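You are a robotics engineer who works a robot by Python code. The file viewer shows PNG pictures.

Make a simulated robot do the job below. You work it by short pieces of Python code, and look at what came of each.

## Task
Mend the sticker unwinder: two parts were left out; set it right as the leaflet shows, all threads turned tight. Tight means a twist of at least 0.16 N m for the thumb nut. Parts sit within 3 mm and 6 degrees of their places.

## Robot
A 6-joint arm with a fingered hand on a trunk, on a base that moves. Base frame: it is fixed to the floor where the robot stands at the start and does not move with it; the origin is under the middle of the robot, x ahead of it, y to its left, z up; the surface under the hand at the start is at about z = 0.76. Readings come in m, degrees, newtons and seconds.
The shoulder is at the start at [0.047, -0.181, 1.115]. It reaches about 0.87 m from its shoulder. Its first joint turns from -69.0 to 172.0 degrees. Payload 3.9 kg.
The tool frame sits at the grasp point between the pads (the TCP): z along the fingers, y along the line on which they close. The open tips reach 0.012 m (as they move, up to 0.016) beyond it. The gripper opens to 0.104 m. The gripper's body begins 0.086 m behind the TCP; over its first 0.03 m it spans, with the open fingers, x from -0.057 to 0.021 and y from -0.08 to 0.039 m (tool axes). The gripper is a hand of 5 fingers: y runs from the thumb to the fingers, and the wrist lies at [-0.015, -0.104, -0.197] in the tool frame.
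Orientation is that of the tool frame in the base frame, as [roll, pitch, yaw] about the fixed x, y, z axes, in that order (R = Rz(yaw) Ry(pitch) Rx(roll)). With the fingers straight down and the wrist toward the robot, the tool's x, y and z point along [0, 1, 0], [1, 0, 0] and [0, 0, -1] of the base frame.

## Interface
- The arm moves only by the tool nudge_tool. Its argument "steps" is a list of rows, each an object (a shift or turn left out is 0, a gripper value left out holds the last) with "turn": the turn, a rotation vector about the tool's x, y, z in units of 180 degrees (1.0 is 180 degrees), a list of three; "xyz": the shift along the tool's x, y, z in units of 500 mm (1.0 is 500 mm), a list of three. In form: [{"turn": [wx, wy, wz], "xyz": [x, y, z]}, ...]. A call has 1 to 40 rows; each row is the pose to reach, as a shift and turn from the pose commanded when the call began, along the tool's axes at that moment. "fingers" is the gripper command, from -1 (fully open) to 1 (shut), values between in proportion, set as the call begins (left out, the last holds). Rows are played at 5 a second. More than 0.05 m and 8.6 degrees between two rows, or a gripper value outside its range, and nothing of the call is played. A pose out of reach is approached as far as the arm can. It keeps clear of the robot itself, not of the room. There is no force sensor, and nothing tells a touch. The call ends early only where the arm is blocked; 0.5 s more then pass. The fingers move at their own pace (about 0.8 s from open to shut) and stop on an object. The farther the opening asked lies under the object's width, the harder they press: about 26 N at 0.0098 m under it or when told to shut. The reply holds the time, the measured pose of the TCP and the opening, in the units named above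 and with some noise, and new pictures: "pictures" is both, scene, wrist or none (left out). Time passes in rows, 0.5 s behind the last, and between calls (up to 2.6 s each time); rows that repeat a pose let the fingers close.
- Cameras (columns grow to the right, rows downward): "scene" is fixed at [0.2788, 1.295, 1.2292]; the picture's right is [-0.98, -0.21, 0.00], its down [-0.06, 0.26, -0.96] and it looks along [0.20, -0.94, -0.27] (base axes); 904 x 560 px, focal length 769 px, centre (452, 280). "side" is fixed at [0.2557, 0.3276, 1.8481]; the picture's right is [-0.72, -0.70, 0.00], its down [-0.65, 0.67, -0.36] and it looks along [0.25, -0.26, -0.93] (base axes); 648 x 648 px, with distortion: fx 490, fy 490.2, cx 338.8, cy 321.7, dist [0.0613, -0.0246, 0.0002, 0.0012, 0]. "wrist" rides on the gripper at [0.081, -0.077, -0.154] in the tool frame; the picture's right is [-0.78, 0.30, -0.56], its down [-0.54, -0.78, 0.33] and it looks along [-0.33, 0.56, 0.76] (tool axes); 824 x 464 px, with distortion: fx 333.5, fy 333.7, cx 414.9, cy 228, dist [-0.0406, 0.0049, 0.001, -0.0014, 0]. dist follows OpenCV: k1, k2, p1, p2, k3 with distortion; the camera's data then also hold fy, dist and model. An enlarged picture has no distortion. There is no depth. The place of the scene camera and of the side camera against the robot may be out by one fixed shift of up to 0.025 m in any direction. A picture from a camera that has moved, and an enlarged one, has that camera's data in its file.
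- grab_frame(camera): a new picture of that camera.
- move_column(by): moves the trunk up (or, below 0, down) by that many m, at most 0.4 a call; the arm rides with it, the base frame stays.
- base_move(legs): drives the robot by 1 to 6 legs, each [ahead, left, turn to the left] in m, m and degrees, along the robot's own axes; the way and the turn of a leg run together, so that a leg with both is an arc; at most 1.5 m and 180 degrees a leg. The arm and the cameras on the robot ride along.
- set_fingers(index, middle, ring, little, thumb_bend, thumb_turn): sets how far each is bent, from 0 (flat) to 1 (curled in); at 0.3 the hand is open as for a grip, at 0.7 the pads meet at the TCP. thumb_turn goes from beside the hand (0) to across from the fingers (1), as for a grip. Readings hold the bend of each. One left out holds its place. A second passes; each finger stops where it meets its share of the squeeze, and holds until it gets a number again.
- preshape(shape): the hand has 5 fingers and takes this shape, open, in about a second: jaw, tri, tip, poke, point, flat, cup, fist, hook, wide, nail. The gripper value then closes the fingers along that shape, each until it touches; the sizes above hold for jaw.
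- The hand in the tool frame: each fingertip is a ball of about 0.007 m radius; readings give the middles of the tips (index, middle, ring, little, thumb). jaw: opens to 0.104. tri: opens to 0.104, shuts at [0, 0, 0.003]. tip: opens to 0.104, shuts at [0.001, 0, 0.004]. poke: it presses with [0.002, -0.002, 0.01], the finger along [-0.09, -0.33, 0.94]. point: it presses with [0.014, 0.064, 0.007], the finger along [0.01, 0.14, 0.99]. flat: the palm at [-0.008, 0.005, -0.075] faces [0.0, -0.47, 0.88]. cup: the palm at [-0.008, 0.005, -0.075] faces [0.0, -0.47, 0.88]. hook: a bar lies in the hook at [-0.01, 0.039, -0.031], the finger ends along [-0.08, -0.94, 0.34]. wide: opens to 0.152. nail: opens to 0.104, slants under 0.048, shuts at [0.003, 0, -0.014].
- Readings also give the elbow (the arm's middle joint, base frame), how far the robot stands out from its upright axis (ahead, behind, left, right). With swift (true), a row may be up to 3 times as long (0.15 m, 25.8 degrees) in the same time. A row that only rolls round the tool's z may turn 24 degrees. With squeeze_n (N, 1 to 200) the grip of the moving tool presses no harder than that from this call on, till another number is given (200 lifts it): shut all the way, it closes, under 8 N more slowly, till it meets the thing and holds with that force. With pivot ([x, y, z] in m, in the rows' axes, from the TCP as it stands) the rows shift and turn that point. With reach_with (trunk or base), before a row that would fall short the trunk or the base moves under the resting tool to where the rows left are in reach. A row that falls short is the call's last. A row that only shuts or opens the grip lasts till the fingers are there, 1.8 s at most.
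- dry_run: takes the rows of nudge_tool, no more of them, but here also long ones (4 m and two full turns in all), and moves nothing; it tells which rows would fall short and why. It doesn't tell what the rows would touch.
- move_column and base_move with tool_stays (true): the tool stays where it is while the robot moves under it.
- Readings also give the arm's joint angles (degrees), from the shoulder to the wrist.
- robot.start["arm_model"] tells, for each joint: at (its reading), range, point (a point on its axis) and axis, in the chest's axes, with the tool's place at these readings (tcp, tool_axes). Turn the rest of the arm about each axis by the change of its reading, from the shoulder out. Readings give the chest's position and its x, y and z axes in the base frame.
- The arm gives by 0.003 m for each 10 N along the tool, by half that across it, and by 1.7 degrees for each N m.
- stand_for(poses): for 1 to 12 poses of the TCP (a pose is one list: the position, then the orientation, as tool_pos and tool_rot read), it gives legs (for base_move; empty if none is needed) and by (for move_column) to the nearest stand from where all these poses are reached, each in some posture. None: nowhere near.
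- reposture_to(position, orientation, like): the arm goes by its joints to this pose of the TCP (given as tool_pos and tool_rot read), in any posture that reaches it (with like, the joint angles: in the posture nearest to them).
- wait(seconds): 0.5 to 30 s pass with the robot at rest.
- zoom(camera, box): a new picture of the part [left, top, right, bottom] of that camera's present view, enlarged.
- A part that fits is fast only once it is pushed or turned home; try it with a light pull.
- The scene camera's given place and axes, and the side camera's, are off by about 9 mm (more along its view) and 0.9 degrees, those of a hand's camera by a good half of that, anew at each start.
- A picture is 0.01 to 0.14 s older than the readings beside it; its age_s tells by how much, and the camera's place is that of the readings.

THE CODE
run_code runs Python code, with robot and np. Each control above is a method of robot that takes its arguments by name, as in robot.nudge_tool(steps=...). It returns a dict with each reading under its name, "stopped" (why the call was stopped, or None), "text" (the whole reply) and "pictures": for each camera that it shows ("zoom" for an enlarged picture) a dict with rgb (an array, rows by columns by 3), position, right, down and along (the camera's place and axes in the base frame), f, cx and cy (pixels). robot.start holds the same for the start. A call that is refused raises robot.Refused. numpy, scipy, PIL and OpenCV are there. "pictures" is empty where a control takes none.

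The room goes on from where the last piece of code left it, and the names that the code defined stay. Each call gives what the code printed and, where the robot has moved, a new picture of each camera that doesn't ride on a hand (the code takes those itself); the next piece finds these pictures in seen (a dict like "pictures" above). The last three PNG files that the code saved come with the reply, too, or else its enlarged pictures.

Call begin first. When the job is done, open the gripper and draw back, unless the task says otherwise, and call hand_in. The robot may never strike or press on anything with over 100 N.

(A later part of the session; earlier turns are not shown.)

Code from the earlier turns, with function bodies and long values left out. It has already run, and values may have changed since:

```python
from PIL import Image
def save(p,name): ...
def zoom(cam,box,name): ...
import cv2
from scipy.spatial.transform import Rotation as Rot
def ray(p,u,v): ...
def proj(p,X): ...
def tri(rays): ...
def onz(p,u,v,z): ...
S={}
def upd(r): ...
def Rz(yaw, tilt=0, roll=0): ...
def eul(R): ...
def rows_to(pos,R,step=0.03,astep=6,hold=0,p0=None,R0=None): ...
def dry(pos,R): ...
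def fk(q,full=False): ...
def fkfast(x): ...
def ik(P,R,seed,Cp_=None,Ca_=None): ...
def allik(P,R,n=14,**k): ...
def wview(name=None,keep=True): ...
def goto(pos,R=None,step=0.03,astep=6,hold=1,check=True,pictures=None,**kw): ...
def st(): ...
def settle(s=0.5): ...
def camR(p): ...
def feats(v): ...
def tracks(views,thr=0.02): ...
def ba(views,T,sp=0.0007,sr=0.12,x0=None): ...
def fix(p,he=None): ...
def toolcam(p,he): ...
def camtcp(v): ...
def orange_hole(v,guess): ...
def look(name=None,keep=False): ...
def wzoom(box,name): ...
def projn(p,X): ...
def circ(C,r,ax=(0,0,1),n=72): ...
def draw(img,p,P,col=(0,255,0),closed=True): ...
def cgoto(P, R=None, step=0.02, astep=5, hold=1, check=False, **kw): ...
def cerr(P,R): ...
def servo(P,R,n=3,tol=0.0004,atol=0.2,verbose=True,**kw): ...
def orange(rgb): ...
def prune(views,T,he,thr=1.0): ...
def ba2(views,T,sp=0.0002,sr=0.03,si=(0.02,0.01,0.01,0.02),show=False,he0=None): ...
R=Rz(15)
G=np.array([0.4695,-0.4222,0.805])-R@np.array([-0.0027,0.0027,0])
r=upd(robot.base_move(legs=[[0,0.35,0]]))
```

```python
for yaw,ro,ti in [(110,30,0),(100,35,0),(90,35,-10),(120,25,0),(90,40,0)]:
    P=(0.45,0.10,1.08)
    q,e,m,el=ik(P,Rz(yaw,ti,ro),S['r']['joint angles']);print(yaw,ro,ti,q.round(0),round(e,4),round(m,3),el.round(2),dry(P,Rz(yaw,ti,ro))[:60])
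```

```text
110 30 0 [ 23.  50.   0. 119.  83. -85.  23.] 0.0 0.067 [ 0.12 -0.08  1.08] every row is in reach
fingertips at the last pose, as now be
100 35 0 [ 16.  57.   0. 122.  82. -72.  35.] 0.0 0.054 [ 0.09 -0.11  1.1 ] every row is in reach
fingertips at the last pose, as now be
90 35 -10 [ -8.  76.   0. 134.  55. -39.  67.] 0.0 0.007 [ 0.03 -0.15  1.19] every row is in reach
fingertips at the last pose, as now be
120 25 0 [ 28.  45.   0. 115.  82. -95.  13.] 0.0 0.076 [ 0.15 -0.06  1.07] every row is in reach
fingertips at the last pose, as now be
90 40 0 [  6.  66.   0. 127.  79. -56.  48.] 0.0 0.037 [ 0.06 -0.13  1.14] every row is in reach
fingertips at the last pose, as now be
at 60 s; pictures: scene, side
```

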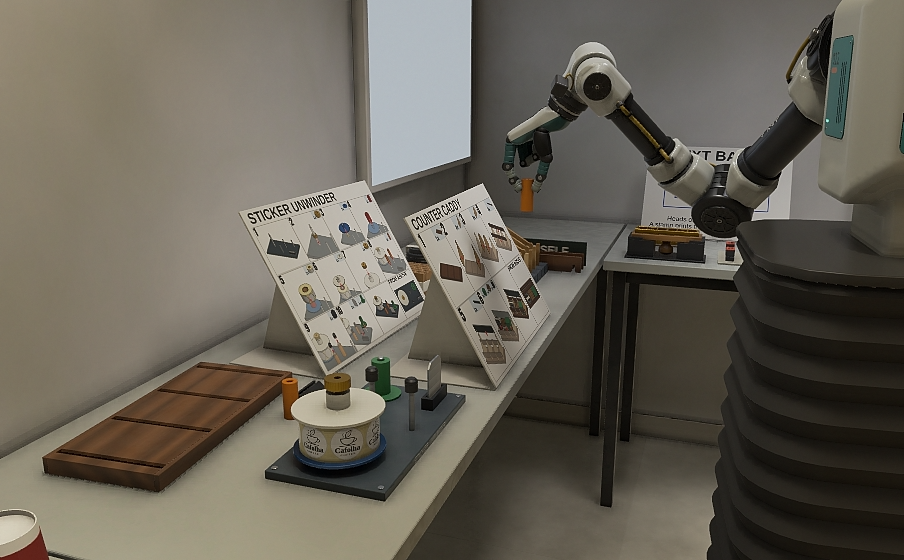

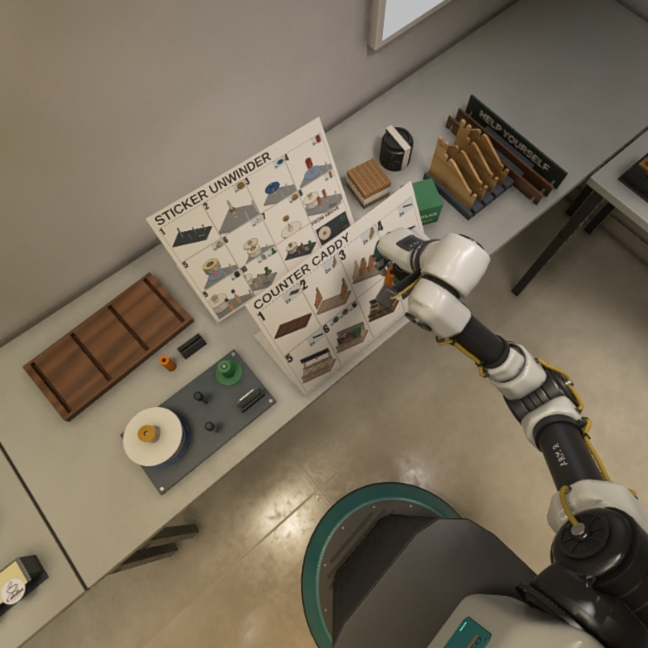

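```python
cgoto((0.45,0.10,1.08),Rz(115,0,30),astep=4,check=True);settle();st()
v=look('w');V_left=v
img=v['rgb'].copy()
for c_ in [(0.08,0.65,0.0)]:
    P=circ(c_,0.29);d=(P-v['position'])@camR(v);ok=(d[:,2]>0)&(np.hypot(d[:,0],d[:,1])/d[:,2]<1.6)
    for u in projn(fix(v),P[ok]): cv2.circle(img,(int(u[0]),int(u[1])),2,(0,255,0),-1)
Image.fromarray(img).save('w.png')
```

```text
t 63.9 pos [0.4508, 0.0973, 1.0815] rot [180.0, -30.0, 114.7] open 0.0166 q [25.9, 47.9, 0.0, 116.2, 84.9, -89.2, 19.1] chest [-0.0233, 0.3454, 1.2697]
at 64 s; pictures: scene, side, w.png
```

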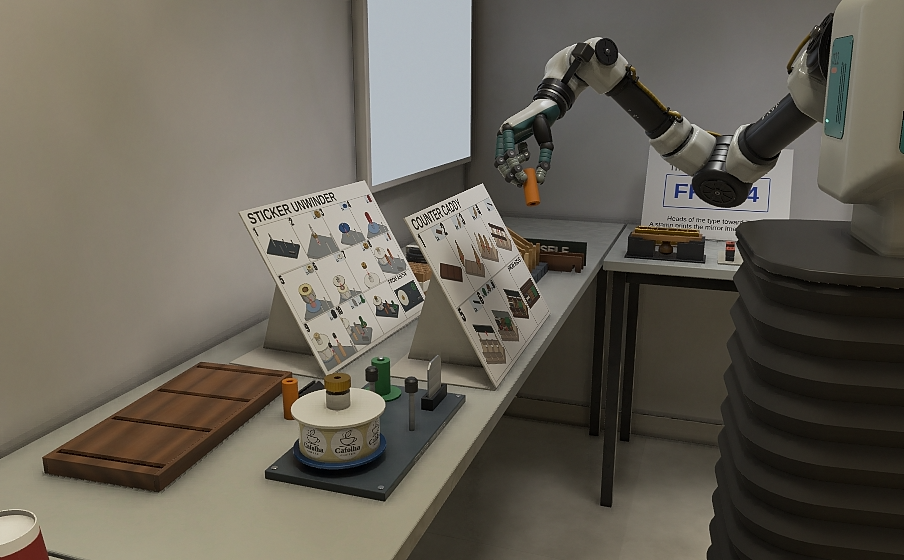

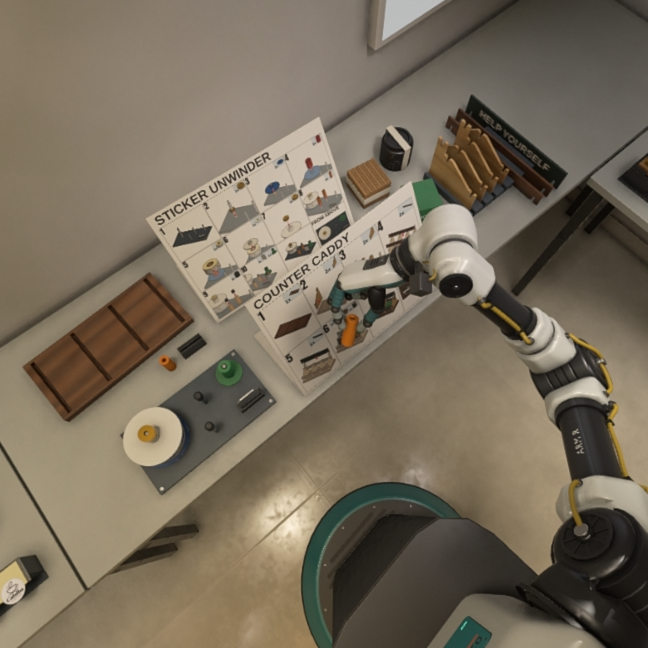

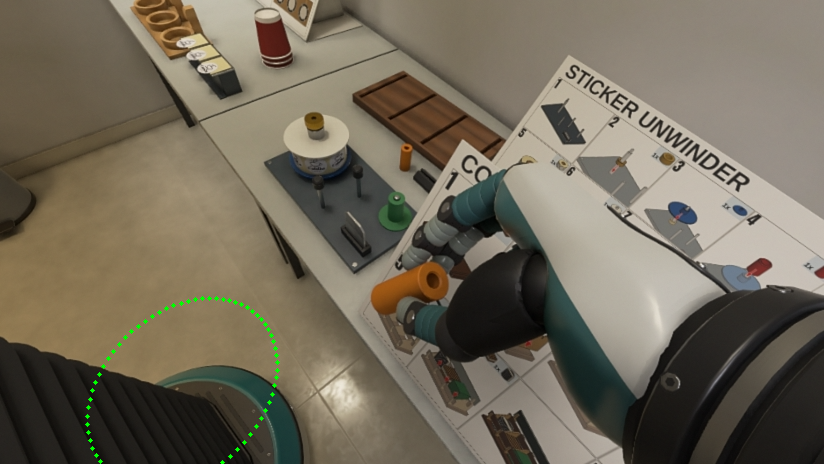

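```python
cgoto((0.47,0.02,1.05),Rz(85),astep=4,check=True);st()
r=upd(robot.base_move(legs=[[0,0.30,0],[0.07,0,0]]));print(r['text'])
settle();V2=[look('w')]
```

```text
t 66.8 pos [0.4702, 0.0213, 1.0493] rot [180.0, 0.0, 85.4] open 0.0158 q [24.4, 29.0, 0.0, 123.8, 26.5, -106.8, 19.0] chest [-0.0233, 0.3458, 1.2697]
t: 70.2
tool_pos: [0.5406, 0.3204, 1.049]
tool_rot: [180.0, -0.1, 85.4]
opening: 0.0144
shape: tri
bend: [0.65, 0.65, 1.0, 1.0, 0.64, 1.0]
fingertips: [[0.0077, 0.0129, 0.0041], [-0.009, 0.0141, 0.0052], [-0.0255, -0.0046, -0.0669], [-0.0371, -0.0061, -0.0713], [-0.0004, -0.0158, 0.0028]]
joint angles: [24.4, 29.0, 0.0, 123.9, 26.5, -106.8, 19.0]
elbow: [0.2252, 0.3075, 1.0157]
trunk travel left (down, up): [-0.373, 0.084]
robot x, y, heading: [0.0668, 0.6533, 0.0]
stands out: [0.525, 0.324, 0.284, 0.416]
chest position: [0.0481, 0.6486, 1.2692]
chest axes: [[0.9998, -0.0021, -0.0208], [0.0022, 1.0, 0.0031], [0.0208, -0.0031, 0.9998]]
at 71 s; pictures: scene, side, w.png
```

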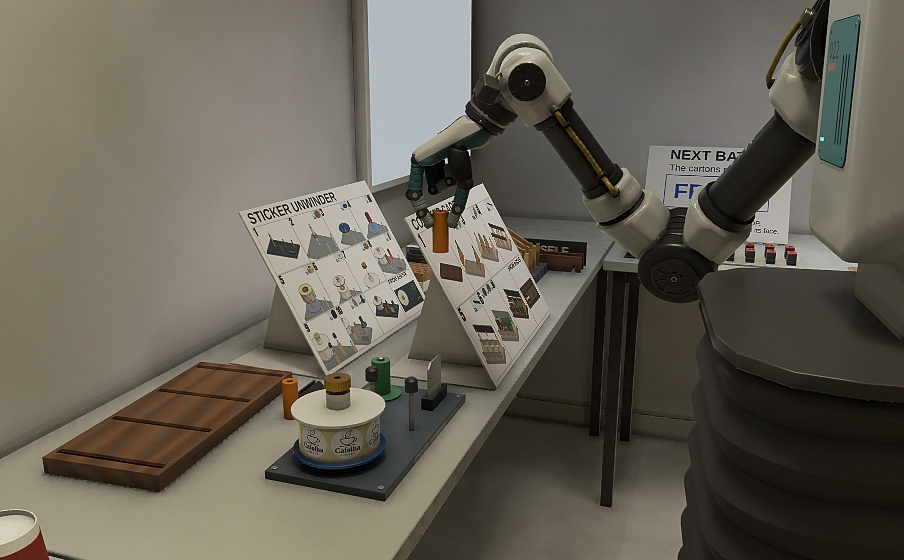

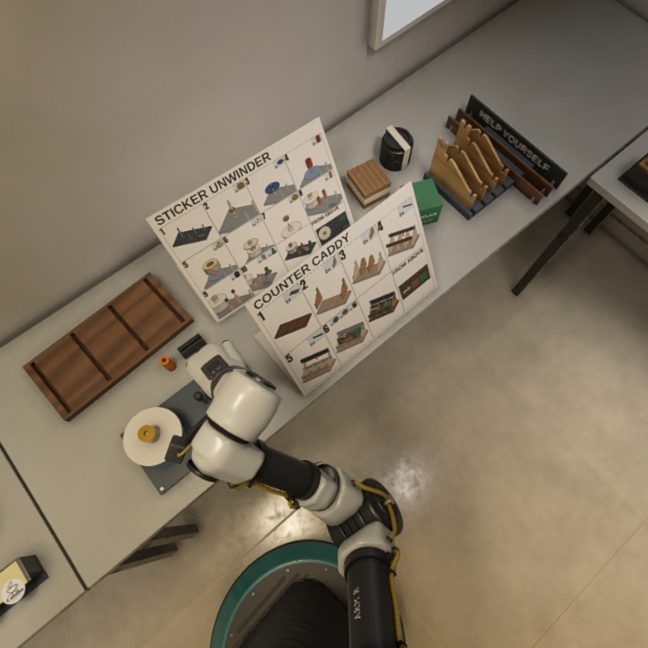

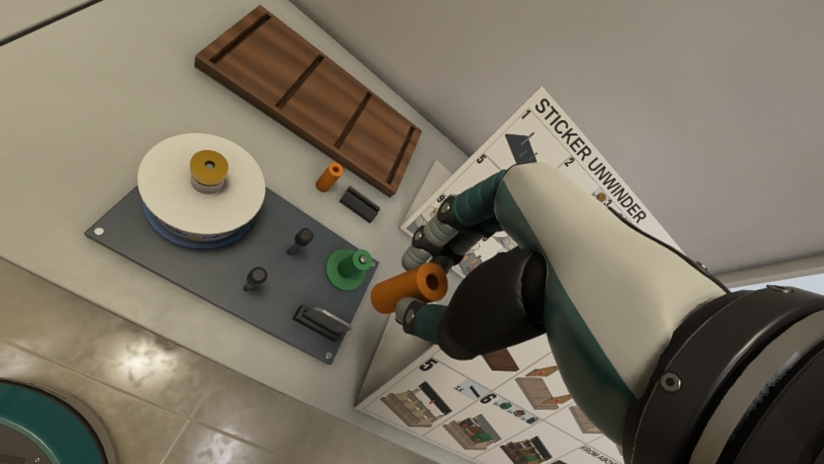

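```python
poses=[((0.56,0.40,0.98),90,0,0),((0.58,0.42,0.97),55,0,0),((0.60,0.38,0.97),30,0,0),((0.56,0.45,0.97),120,0,0),((0.62,0.36,0.97),135,0,0),((0.66,0.38,0.97),90,0,0),((0.55,0.36,0.95),90,12,15),((0.60,0.52,0.97),80,0,-10)]
for i,(P,y,a,b) in enumerate(poses):
    try:
        cgoto(P,Rz(y,a,b),step=0.025,astep=5,check=True); settle(); st(); V2.append(look('u%d'%i))
    except RuntimeError: pass
def sheet(vs,name,cols=2):
    ims=[v['rgb'] for v in vs]
    while len(ims)%cols: ims.append(ims[0]*0)
    Image.fromarray(np.vstack([np.hstack(ims[i:i+cols]) for i in range(0,len(ims),cols)])).save(name+'.png')
sheet(V2[1:5],'a');sheet(V2[5:9],'b')
```

```text
t 72.8 pos [0.5629, 0.4006, 0.9794] rot [179.9, 0.3, 89.9] open 0.0144 q [21.9, 4.7, 0.0, 117.3, 4.4, -100.9, 1.8] chest [0.0455, 0.6477, 1.2703]
t 76.0 pos [0.578, 0.4182, 0.9716] rot [-179.5, -0.2, 54.8] open 0.0153 q [25.5, -11.6, 0.0, 105.1, -31.6, -96.2, 23.9] chest [0.0468, 0.648, 1.2703]
t 78.0 pos [0.6014, 0.3793, 0.969] rot [179.9, 0.0, 30.2] open 0.0153 q [32.2, -7.8, 0.0, 91.3, -39.7, -99.7, 47.6] chest [0.0471, 0.6478, 1.2703]
t 82.5 pos [0.5618, 0.4506, 0.9694] rot [179.7, 0.1, 120.2] open 0.0149 q [23.0, 5.9, 0.0, 116.1, 24.0, -102.9, -18.2] chest [0.0476, 0.6461, 1.27]
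t 84.7 pos [0.6207, 0.36, 0.9704] rot [179.9, -0.2, 134.5] open 0.0148 q [34.9, 22.9, 0.0, 92.9, 48.2, -97.1, -33.7] chest [0.0466, 0.6473, 1.2697]
t 87.5 pos [0.6599, 0.3792, 0.969] rot [179.8, 0.6, 90.3] open 0.0148 q [34.6, 6.5, 0.0, 92.9, 6.2, -89.0, -0.3] chest [0.0466, 0.6485, 1.2693]
t 89.7 pos [0.5513, 0.3597, 0.9531] rot [-167.9, -15.0, 89.9] open 0.0158 q [21.6, 26.4, 0.0, 108.8, 40.3, -99.4, 17.2] chest [0.0463, 0.6464, 1.269]
DRY: would fall short: row 5, 6, 7, 8 (row 5: the arm would meet the robot's body; short by 0.01 m and 2.0 degrees; the last pose is in reach with the trunk moved by -0.1 m; with reach_with the robot looks for a place from which the rows are in reach)
fingertips at the last pose, as now bent (base frame): [[0.614, 0.526, 0.964], [0.611, 0.508, 0.968], [0.594, 0.508, 1.039], [0.59, 0.497, 1.046], [0.584, 0.523, 0.968]]
at 90 s; pictures: scene, side, u6.png, a.png, b.png
```

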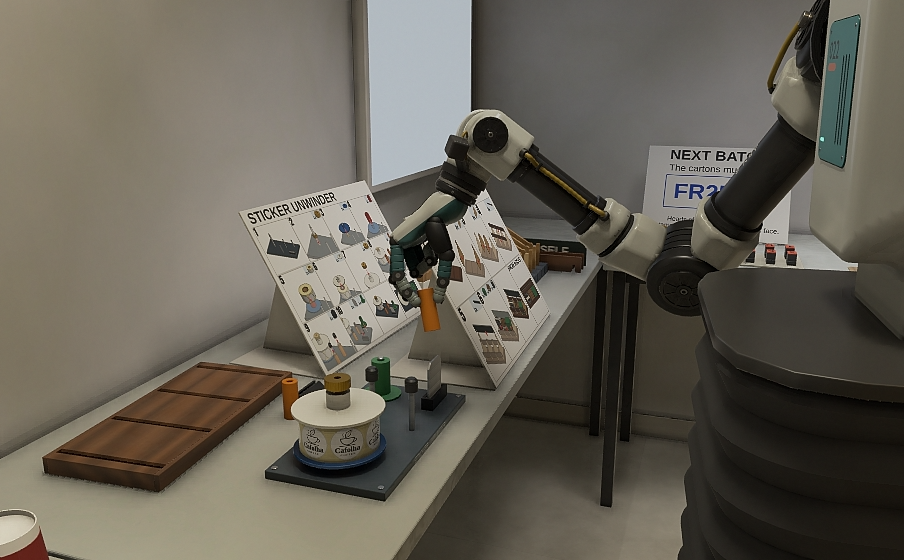

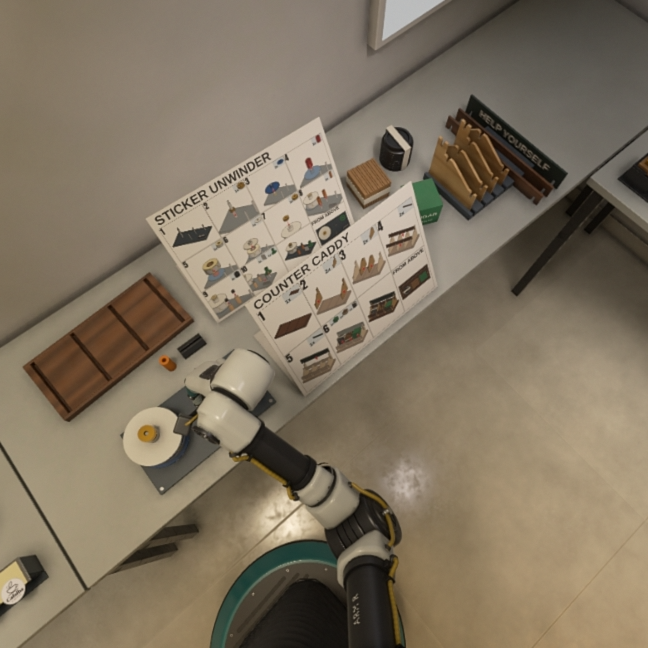

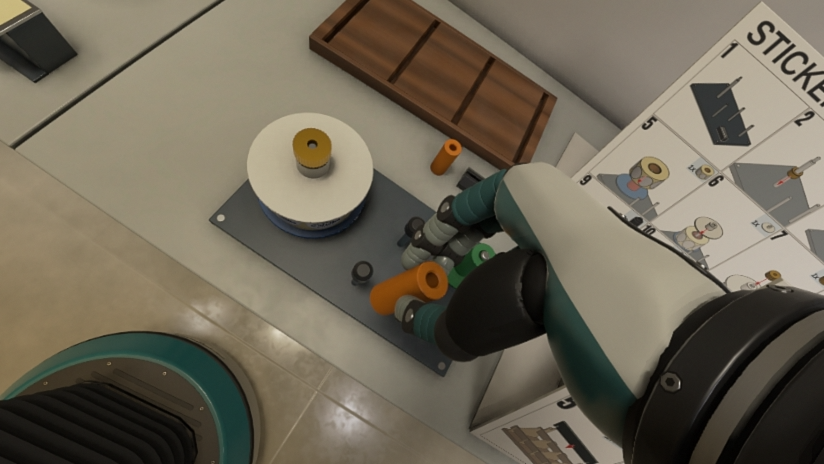

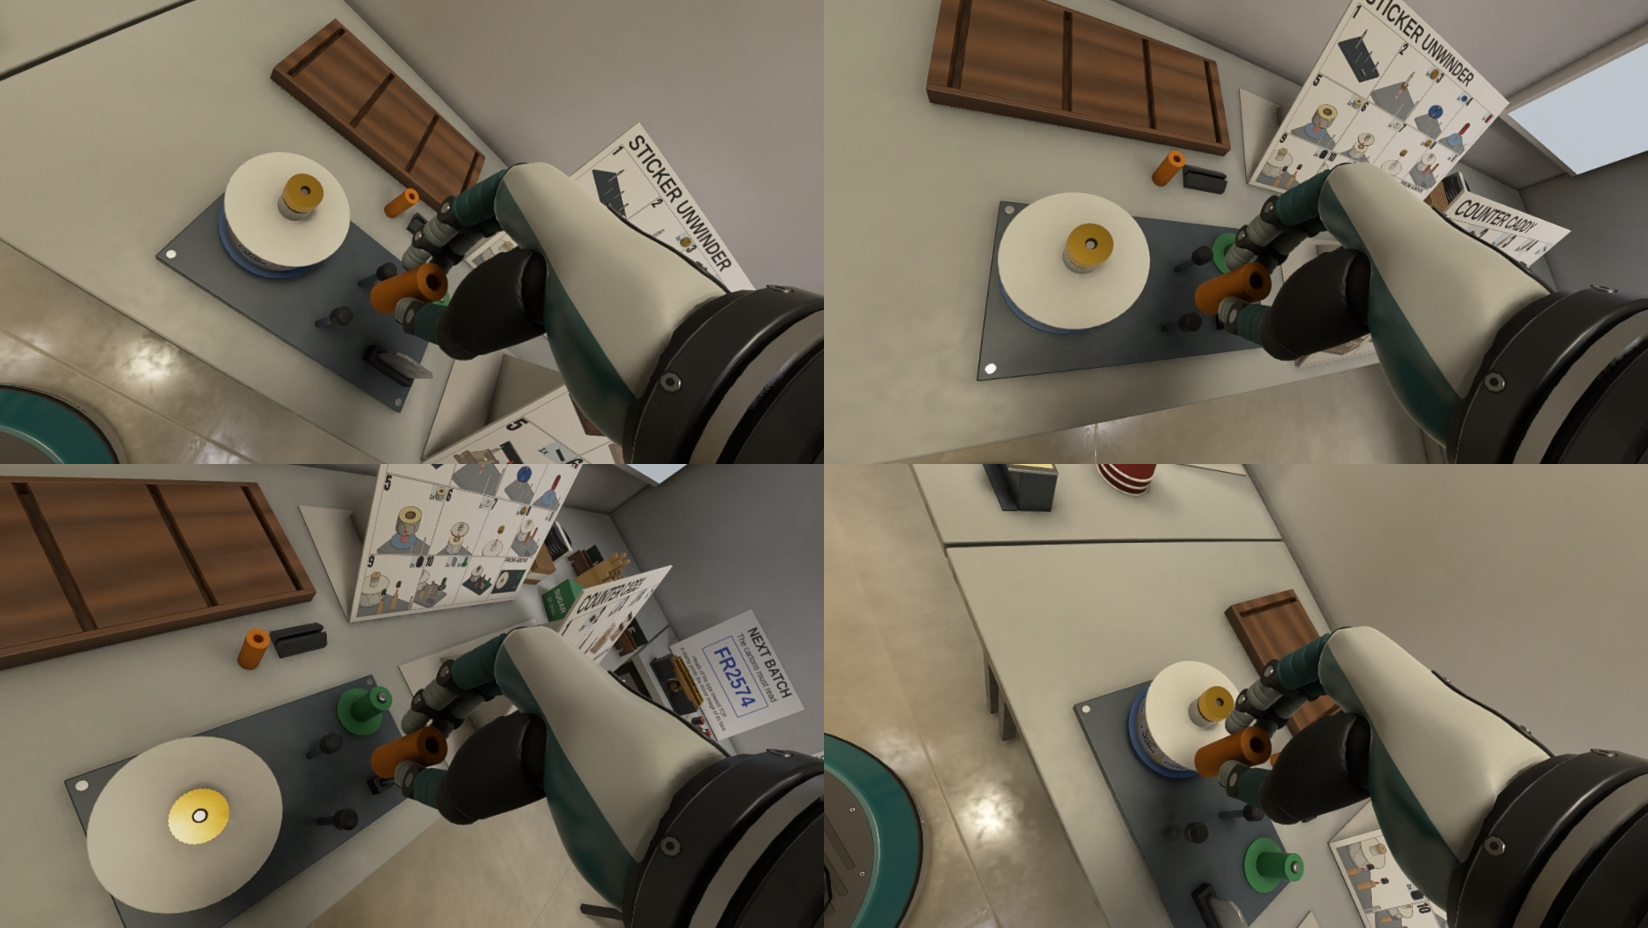

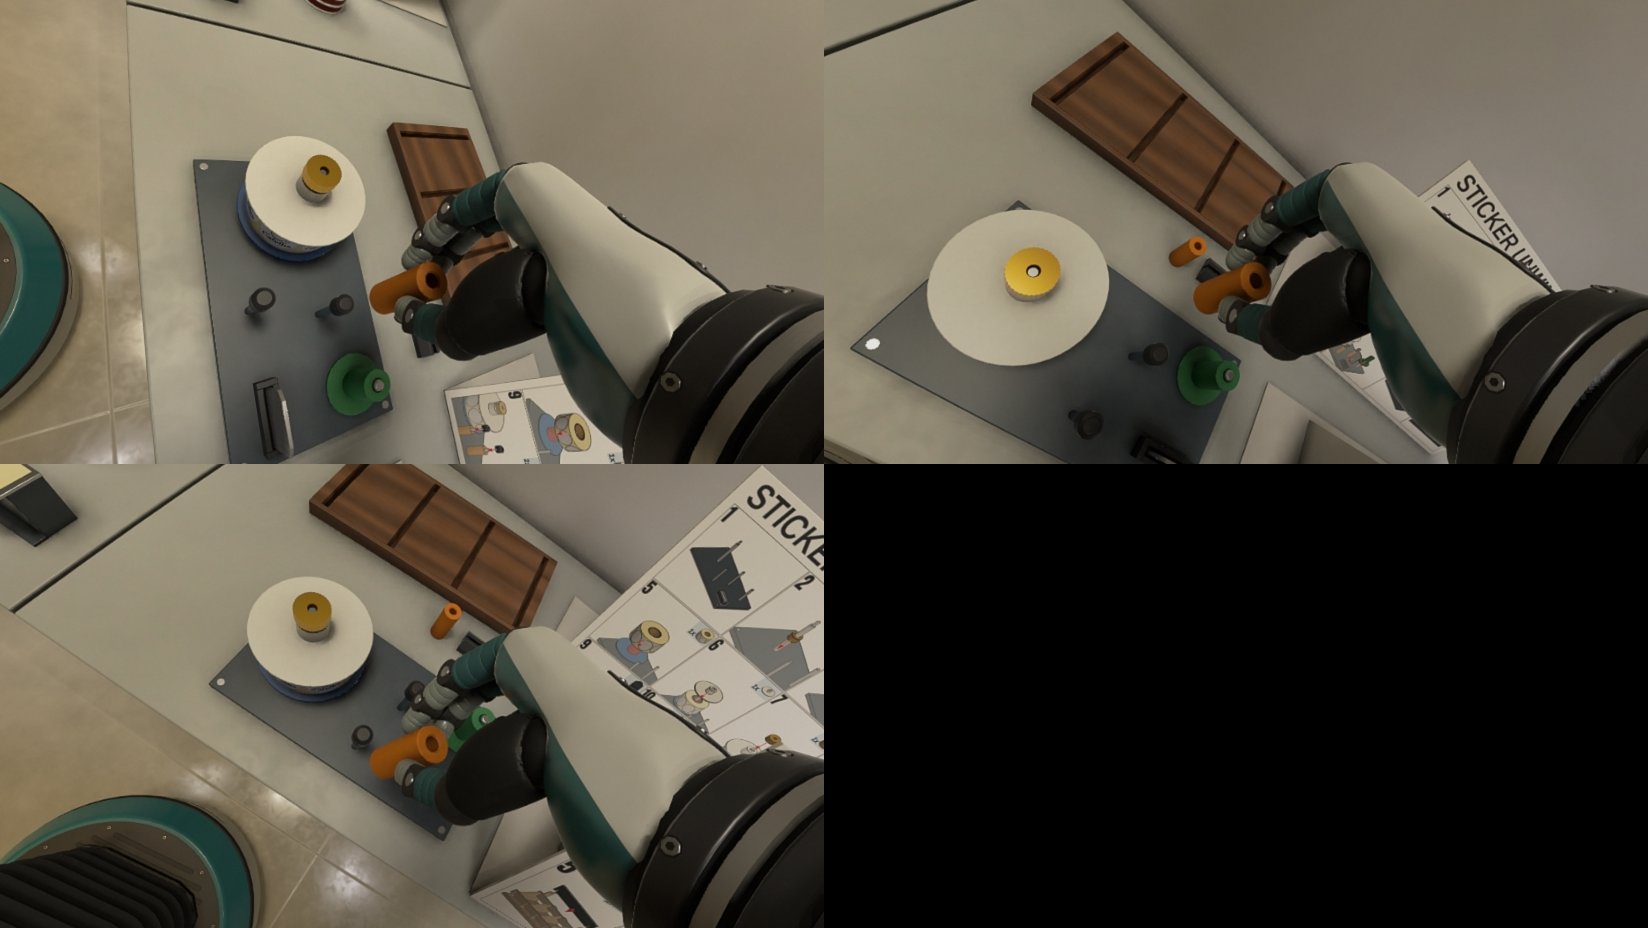

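```python
obs={'nut':{0:(210,164),1:(305,190),2:(267,243),3:(199,352),4:(394,241),5:(324,171),6:(209,271),7:(312,145)},
'capB':{0:(260,274),1:(345,316),2:(370,322),3:(350,356),4:(373,368),5:(265,298),6:(265,427),7:(364,269)},
'capA':{0:(306,234),1:(391,270),2:(382,254),3:(336,278),5:(346,304),6:(336,354)},
'green':{0:(364,259),3:(382,234),4:(471,403),5:(378,386),6:(406,376),7:(485,255)},
'scr1':{0:(99,231),1:(171,254),2:(166,369),4:(262,245),5:(204,166),6:(49,344),7:(220,218)},
'scr2':{0:(328,355),1:(398,402),7:(441,366)},
'scr4':{2:(185,210),3:(82,322)},
'r1':{0:(336,169),1:(411,196),2:(353,160),3:(258,174),6:(373,245),7:(453,147)},
'r1b':{0:(323,185),1:(391,211),2:(337,177),3:(247,197),6:(355,258),7:(439,167)},
}
PW={}
for k,o in obs.items():
    X,e=tri([ray(fix(V2[i]),*u) for i,u in o.items()]);PW[k]=X;print(k,X,np.round(np.array(e)*1000,1))
rows=[]
for k in ['nut','capB','capA','r1','scr1']:
    row=[]
    for v in V2:
        u=proj(fix(v),PW[k]);M=np.array([[5,0,100-5*u[0]],[0,5,100-5*u[1]]],float)
        im=cv2.warpAffine(v['rgb'],M,(200,200),flags=cv2.INTER_CUBIC)
        if 'cap' in k: im=np.clip(im*2.0,0,255).astype(np.uint8)
        cv2.drawMarker(im,(100,100),(0,255,0),cv2.MARKER_CROSS,8,1);row.append(im)
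    rows.append(np.hstack(row))
Image.fromarray(np.vstack(rows)).save('a.png')
```

```text
nut [0.6318 0.4787 0.8756] [1.  0.8 1.6 2.3 2.7 1.8 0.4 0.4]
capB [0.5635 0.3897 0.8454] [2.5 1.  1.6 2.6 2.4 2.7 0.9 1.9]
capA [0.6259 0.3651 0.8477] [1.  0.5 2.4 2.4 2.2 0.8]
green [0.6391 0.2851 0.8316] [1.7 2.7 0.9 1.2 0.7 0.9]
scr1 [0.5582 0.5429 0.773 ] [0.9 0.6 2.1 0.3 2.  0.9 0.7]
scr2 [0.5262 0.2648 0.7745] [0.6 0.5 0.1]
scr4 [0.6957 0.5286 0.7762] [0.7 0.7]
r1 [0.7495 0.3637 0.8146] [1.5 0.5 1.5 1.4 0.8 1.2]
r1b [0.7499 0.3631 0.7624] [0.9 0.4 1.4 4.  1.6 1.3]
at 90 s; pictures: a.png
```

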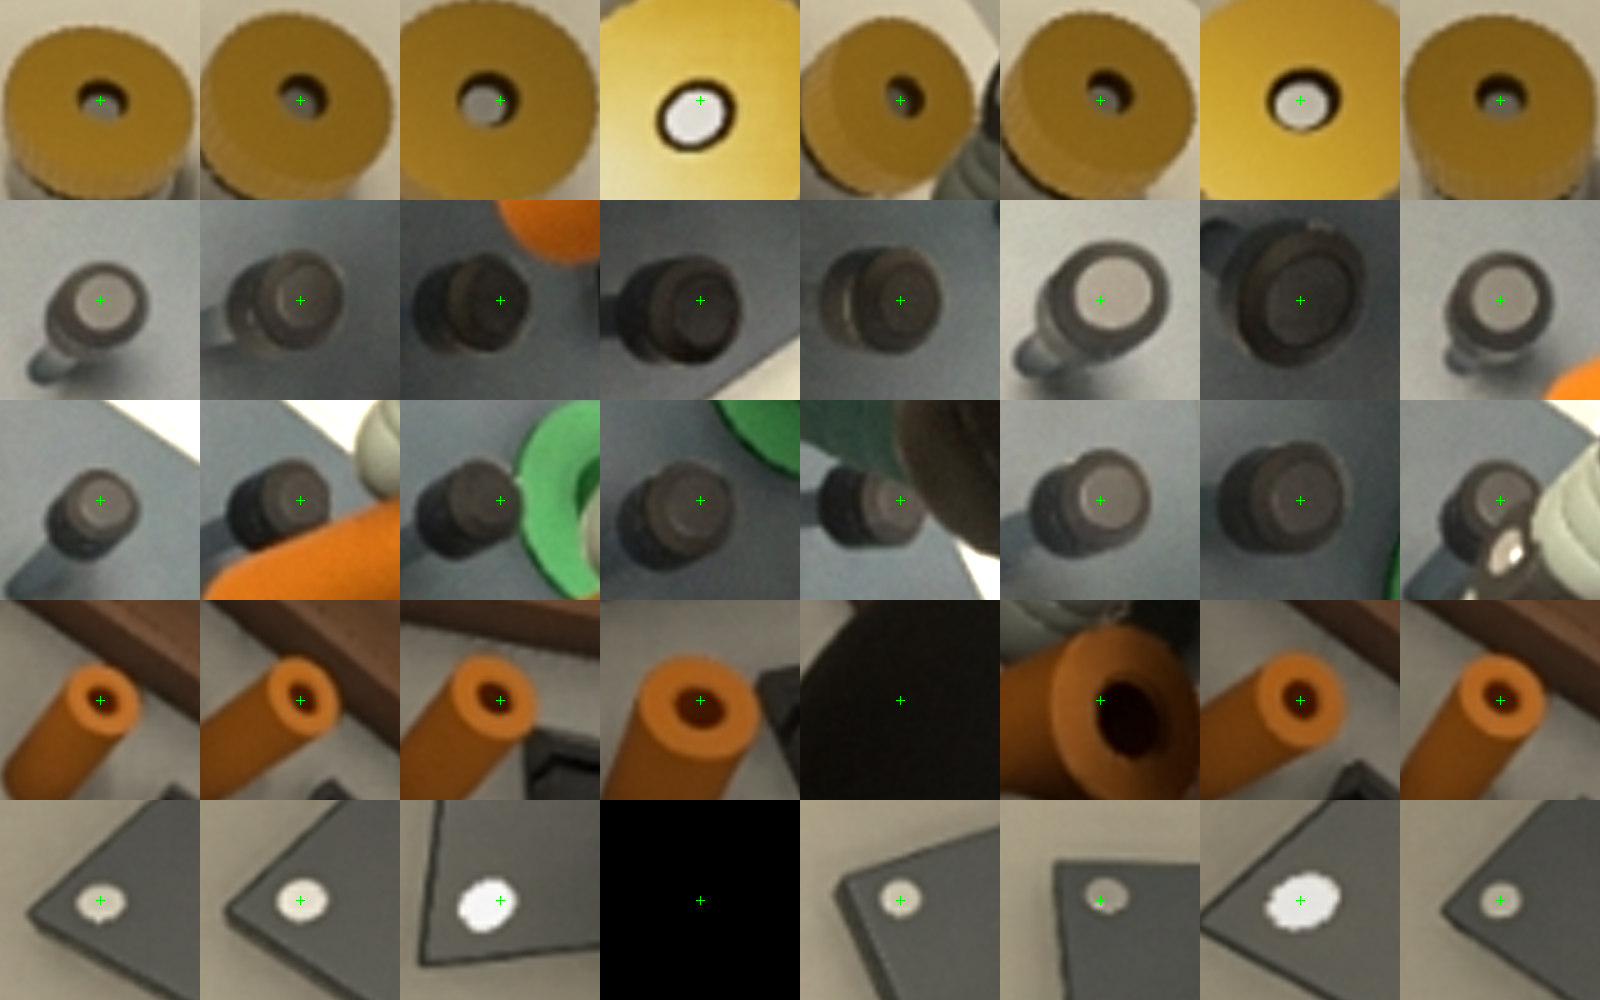

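```python
def chest(bx,by,col):
    t=col/0.15;pit=np.radians(8.2+(1.2-8.2)*t)
    return np.array([bx+0.0095-0.033*t,by-0.004,1.1185+0.152*t]),Rot.from_euler('y',pit).as_matrix()
keys=[('nut130',(0.632,0.479,0.87),130),('nut50',(0.632,0.479,0.87),50),('Bhi',(0.5635,0.39,0.93),120),('Blo',(0.5635,0.39,0.82),120),('Alo',(0.626,0.365,0.82),120),('r1_120',(0.7495,0.364,0.805),120),('r1_90',(0.7495,0.364,0.805),90),('park',(0.745,0.45,0.805),110),('cap',(0.735,0.50,0.775),110),('parkL',(0.60,0.62,0.805),130)]
for bx,by,col in [(0.067,0.653,0.15),(0.067,0.653,0.09),(0.09,0.70,0.10),(0.09,0.70,0.14)]:
    print(bx,by,col);c,a=chest(bx,by,col)
    for n,P,y in keys:
        q,e,m,el=ik(P,Rz(y),[30,10,0,80,20,-80,-20],c,a);print('   ',n,q.round(0),round(e,4),round(m,3))
```

```text
0.067 0.653 0.15
    nut130 [ 29.   2.   0.  86.  25. -84. -36.] 0.0 0.137
    nut50 [ 27. -16.   0.  78. -40. -77.  43.] 0.0 0.131
    Bhi [ 18.  20.   0. 110.  37. -91. -17.] 0.0 0.104
    Blo [ 13.  16.   0.  97.  33. -75. -27.] 0.0 0.13
    Alo [ 26.  16.   0.  79.  35. -73. -34.] 0.0 0.117
    r1_120 [ 61.  10.   0.  17.  35. -49. -54.] 0.0195 0.0
    r1_90 [ 54.   6.   0.  26.   8. -42.  -8.] 0.0 0.028
    park [ 52.   1.   0.  31.  18. -49. -28.] 0.0 0.036
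    cap [ 51.  -4.   0.  29.  12. -43. -24.] 0.0 0.033
    parkL [ 22. -18.   0.  81.   5. -73. -38.] 0.0 0.139
0.067 0.653 0.09
    nut130 [ 33.   2.   0.  96.  26. -95. -31.] 0.0 0.134
    nut50 [ 31. -19.   0.  87. -41. -86.  37.] 0.0 0.144
    Bhi [ 25.  24.   0. 117.  42. -99. -10.] 0.0 0.084
    Blo [ 16.  19.   0. 108.  36. -84. -20.] 0.0 0.11
    Alo [ 27.  19.   0.  91.  36. -82. -27.] 0.0 0.129
    r1_120 [ 58.  11.   0.  39.  32. -65. -44.] 0.0 0.043
    r1_90 [ 48.   6.   0.  53.   8. -61.  -4.] 0.0 0.084
    park [ 48.   1.   0.  56.  15. -66. -22.] 0.0 0.087
    cap [ 45.  -4.   0.  56.   9. -62. -20.] 0.0 0.09
    parkL [ 25. -22.   0.  93.   2. -84. -37.] 0.0 0.134
0.09 0.7 0.1
    nut130 [ 29.  11.   0. 100.  34. -93. -30.] 0.0 0.125
    nut50 [ 27. -12.   0.  94. -35. -87.  34.] 0.0 0.14
    Bhi [ 17.  40.   0. 118.  54. -87.  -7.] 0.0 0.072
    Blo [ 10.  31.   0. 108.  46. -77. -19.] 0.0 0.101
    Alo [ 23.  27.   0.  91.  45. -78. -28.] 0.0 0.119
    r1_120 [ 55.  17.   0.  41.  37. -66. -48.] 0.0 0.044
    r1_90 [ 44.  12.   0.  57.  14. -61.  -7.] 0.0 0.088
    park [ 43.   7.   0.  61.  20. -67. -25.] 0.0 0.094
    cap [ 40.   1.   0.  62.  14. -64. -23.] 0.0 0.101
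    parkL [ 20. -15.   0.  99.   8. -87. -38.] 0.0 0.129
0.09 0.7 0.14
    nut130 [ 26.  10.   0.  93.  33. -87. -34.] 0.0 0.137
    nut50 [ 23. -11.   0.  88. -34. -81.  38.] 0.0 0.139
    Bhi [ 13.  35.   0. 113.  49. -84. -13.] 0.0 0.086
    Blo [  9.  26.   0. 101.  43. -73. -25.] 0.0 0.118
    Alo [ 22.  24.   0.  83.  43. -73. -33.] 0.0 0.115
    r1_120 [ 61.  15.   0.  18.  39. -54. -58.] 0.0085 0.0
    r1_90 [ 46.  11.   0.  43.  14. -51. -10.] 0.0 0.061
    park [ 44.   6.   0.  49.  21. -58. -29.] 0.0 0.07
    cap [ 41.   1.   0.  49.  16. -54. -26.] 0.0 0.075
    parkL [ 18. -13.   0.  92.  10. -79. -39.] 0.0 0.139
at 90 s; pictures: none, as the robot has not moved
```

```python
look()
cgoto((0.60,0.40,1.01),Rz(115),check=True)
r=upd(robot.move_column(by=-0.05));st();look()
cgoto((0.585,0.385,0.955),Rz(120),check=True);settle();look();st()
def roller_px(p,thr=None):
    m=orange(p['rgb']);m=cv2.morphologyEx(m,cv2.MORPH_OPEN,np.ones((3,3),np.uint8))
    n,lab,stt,cen=cv2.connectedComponentsWithStats(m);k=1+np.argmax(stt[1:,4]);m=(lab==k)
    ys,xs=np.nonzero(m);yb=ys.max()
    rowsel=range(yb-120,yb-40);xc=np.mean([(np.nonzero(m[y])[0].min()+np.nonzero(m[y])[0].max())/2 for y in rowsel])
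    cols=range(int(xc)-15,int(xc)+15);ybb=np.mean([np.nonzero(m[:,x])[0].max() for x in cols])
    return np.array([xc,ybb])
s=zoom('scene',[320,260,470,353],'s');print(roller_px(s))
```

```text
t 92.8 pos [0.5999, 0.3988, 0.9609] rot [179.8, -0.1, 115.0] open 0.0139 q [32.1, 15.2, 0.0, 110.9, 30.9, -103.3, -11.3] chest [0.0539, 0.6484, 1.2209]
t 94.3 pos [0.5851, 0.3837, 0.9538] rot [-179.9, -0.1, 119.8] open 0.0139 q [29.6, 21.3, 0.0, 112.3, 39.4, -101.4, -12.6] chest [0.054, 0.648, 1.2209]
[455.925 440.1  ]
at 94 s; pictures: scene, side, s.png
```

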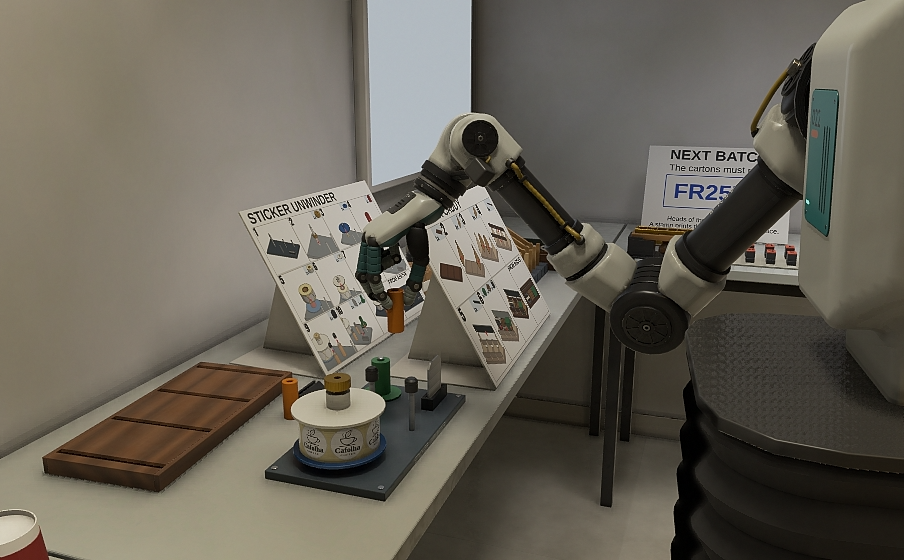

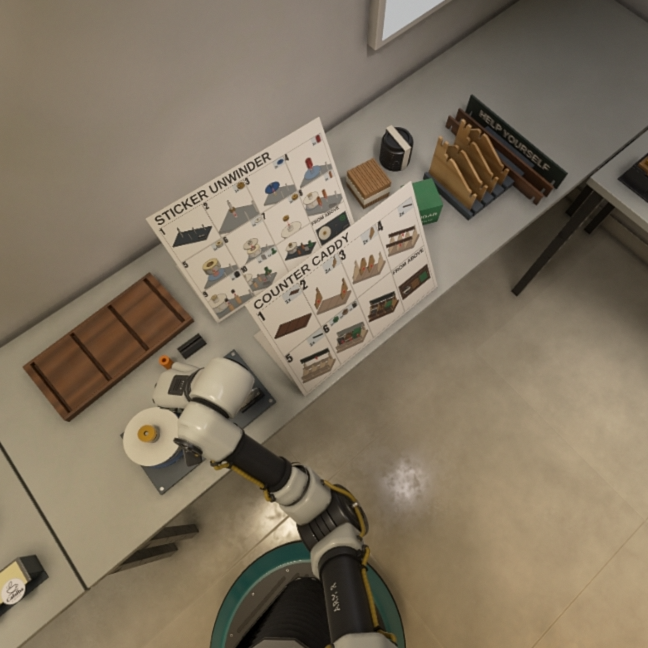

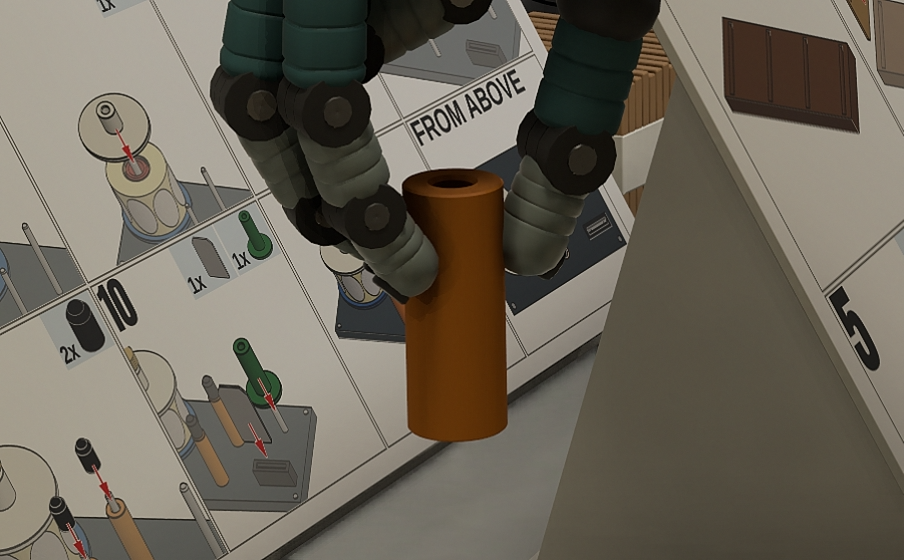

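```python
def rel(d,w=(0,0,0),n=1,hold=1,**kw):
    # shift d (base axes, m) and turn w (base axes, degrees) from the last commanded pose
    dt=S['cR'].T@np.array(d,float);wt=S['cR'].T@np.radians(np.array(w,float))
    rows=[{'xyz':list(dt*(i+1)/n/0.5),'turn':list(wt*(i+1)/n/np.pi)} for i in range(n)];rows+=[rows[-1]]*hold
    r=upd(robot.nudge_tool(steps=rows,pictures='wrist',**kw))
    v=r['pictures']['wrist'];S['cp'],S['cR']=camtcp(v);S['v']=v
    return r
box=[320,260,470,353]
def spx(): return roller_px(robot.zoom(camera='scene',box=box)['pictures']['zoom'])
p0=spx();c0=S['cp'].copy();t0=S['p'].copy();cum=np.zeros(3)
sc_=1000*((S['cp']-[0,0,0.045]-s['position'])@s['along'])/s['f']
for d in [(0,0,0),(1,0,0),(1,0,0),(1,0,0),(0,0,0),(-1,0,0),(-1,0,0),(-1,0,0),(0,0,0),(0.5,0,0),(0,0,-2),(0,0,-2),(0,0,-2),(0,2,0),(0,-2,0),(0,0,6)]:
    rel(np.array(d)/1000);cum+=d;p=spx()
    f_=lambda a:np.array([a@s['right'],a@s['down']]).round(2)
    print(d,'cmd',cum,'cam',((S['cp']-c0)*1000).round(1),'tool',((S['p']-t0)*1000).round(1),'| img cmd',f_(cum),'cam',f_((S['cp']-c0)*1000),'tool',f_((S['p']-t0)*1000),'real',((p-p0)*sc_).round(2))
```

```text
(0, 0, 0) cmd [0. 0. 0.] cam [-0.   0.  -0.1] tool [ 0.1  0.1 -0.1] | img cmd [0. 0.] cam [-0.    0.12] tool [-0.12  0.12] real [-0.13 -0.06]
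(1, 0, 0) cmd [1. 0. 0.] cam [-0.8 -0.7  0.5] tool [ 1.3 -1.3  0.7] | img cmd [-0.98 -0.06] cam [ 0.93 -0.66] tool [-1.   -1.09] real [-0.7 -0.2]
(1, 0, 0) cmd [2. 0. 0.] cam [ 0.8 -0.6 -1. ] tool [2.8 0.5 0.3] | img cmd [-1.96 -0.11] cam [-0.62  0.73] tool [-2.84 -0.32] real [-1.84 -0.3 ]
(1, 0, 0) cmd [3. 0. 0.] cam [ 1.2 -1.3  0.9] tool [ 3.9 -0.1 -0.2] | img cmd [-2.93 -0.17] cam [-0.94 -1.26] tool [-3.79 -0.06] real [-2.41 -0.67]
(0, 0, 0) cmd [3. 0. 0.] cam [ 1.1 -1.3  0.9] tool [ 3.8 -0.1 -0.2] | img cmd [-2.93 -0.17] cam [-0.86 -1.25] tool [-3.7  -0.05] real [-2.38 -0.64]
(-1, 0, 0) cmd [2. 0. 0.] cam [ 1.1 -1.3  0.9] tool [ 3.8  0.  -0.3] | img cmd [-1.96 -0.11] cam [-0.84 -1.25] tool [-3.72  0.07] real [-2.35 -0.56]
(-1, 0, 0) cmd [1. 0. 0.] cam [-0.9 -0.1  0.4] tool [2.7 0.9 0.9] | img cmd [-0.98 -0.06] cam [ 0.94 -0.39] tool [-2.83 -0.78] real [-1.02 -0.54]
(-1, 0, 0) cmd [0. 0. 0.] cam [-2.4 -1.5  0.1] tool [1.5 0.4 0.2] | img cmd [0. 0.] cam [ 2.61 -0.31] tool [-1.55 -0.17] real [ 0.31 -0.86]
(0, 0, 0) cmd [0. 0. 0.] cam [-2.3 -1.3 -0.1] tool [1.6 0.5 0. ] | img cmd [0. 0.] cam [ 2.55 -0.12] tool [-1.67  0.04] real [ 0.3  -0.72]
(0.5, 0, 0) cmd [0.5 0.  0. ] cam [-2.3 -1.3 -0.1] tool [1.6 0.6 0. ] | img cmd [-0.49 -0.03] cam [ 2.52 -0.1 ] tool [-1.69  0.07] real [ 0.27 -0.72]
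(0, 0, -2) cmd [ 0.5  0.  -2. ] cam [-0.7 -0.8 -1.4] tool [ 2.9  0.  -1.7] | img cmd [-0.49  1.9 ] cam [0.81 1.22] tool [-2.84  1.47] real [-0.21  1.49]
(0, 0, -2) cmd [ 0.5  0.  -4. ] cam [-1.3 -0.2 -5.4] tool [ 1.1  0.1 -5.1] | img cmd [-0.49  3.82] cam [1.27 5.18] tool [-1.1   4.87] real [-0.09  3.66]
(0, 0, -2) cmd [ 0.5  0.  -6. ] cam [ 0.4  0.3 -5.9] tool [ 1.5  1.5 -6.1] | img cmd [-0.49  5.75] cam [-0.5   5.75] tool [-1.78  6.18] real [-0.52  5.97]
(0, 2, 0) cmd [ 0.5  2.  -6. ] cam [ 0.5  1.9 -5.8] tool [ 2.6  2.6 -5.4] | img cmd [-0.91  6.28] cam [-0.86  6.06] tool [-3.09  5.74] real [-1.22  6.42]
(0, -2, 0) cmd [ 0.5  0.  -6. ] cam [-0.8 -0.2 -6.7] tool [ 0.8 -0.4 -5.5] | img cmd [-0.49  5.75] cam [0.86 6.42] tool [-0.7   5.14] real [0.27 5.39]
(0, 0, 6) cmd [0.5 0.  0. ] cam [-0.8 -0.9  0. ] tool [ 1.3 -0.4  0.6] | img cmd [-0.49 -0.03] cam [ 0.96 -0.22] tool [-1.19 -0.76] real [ 0.7  -0.79]
at 103 s; pictures: scene, side, 230_zoom.png, 232_zoom.png, 234_zoom.png
```

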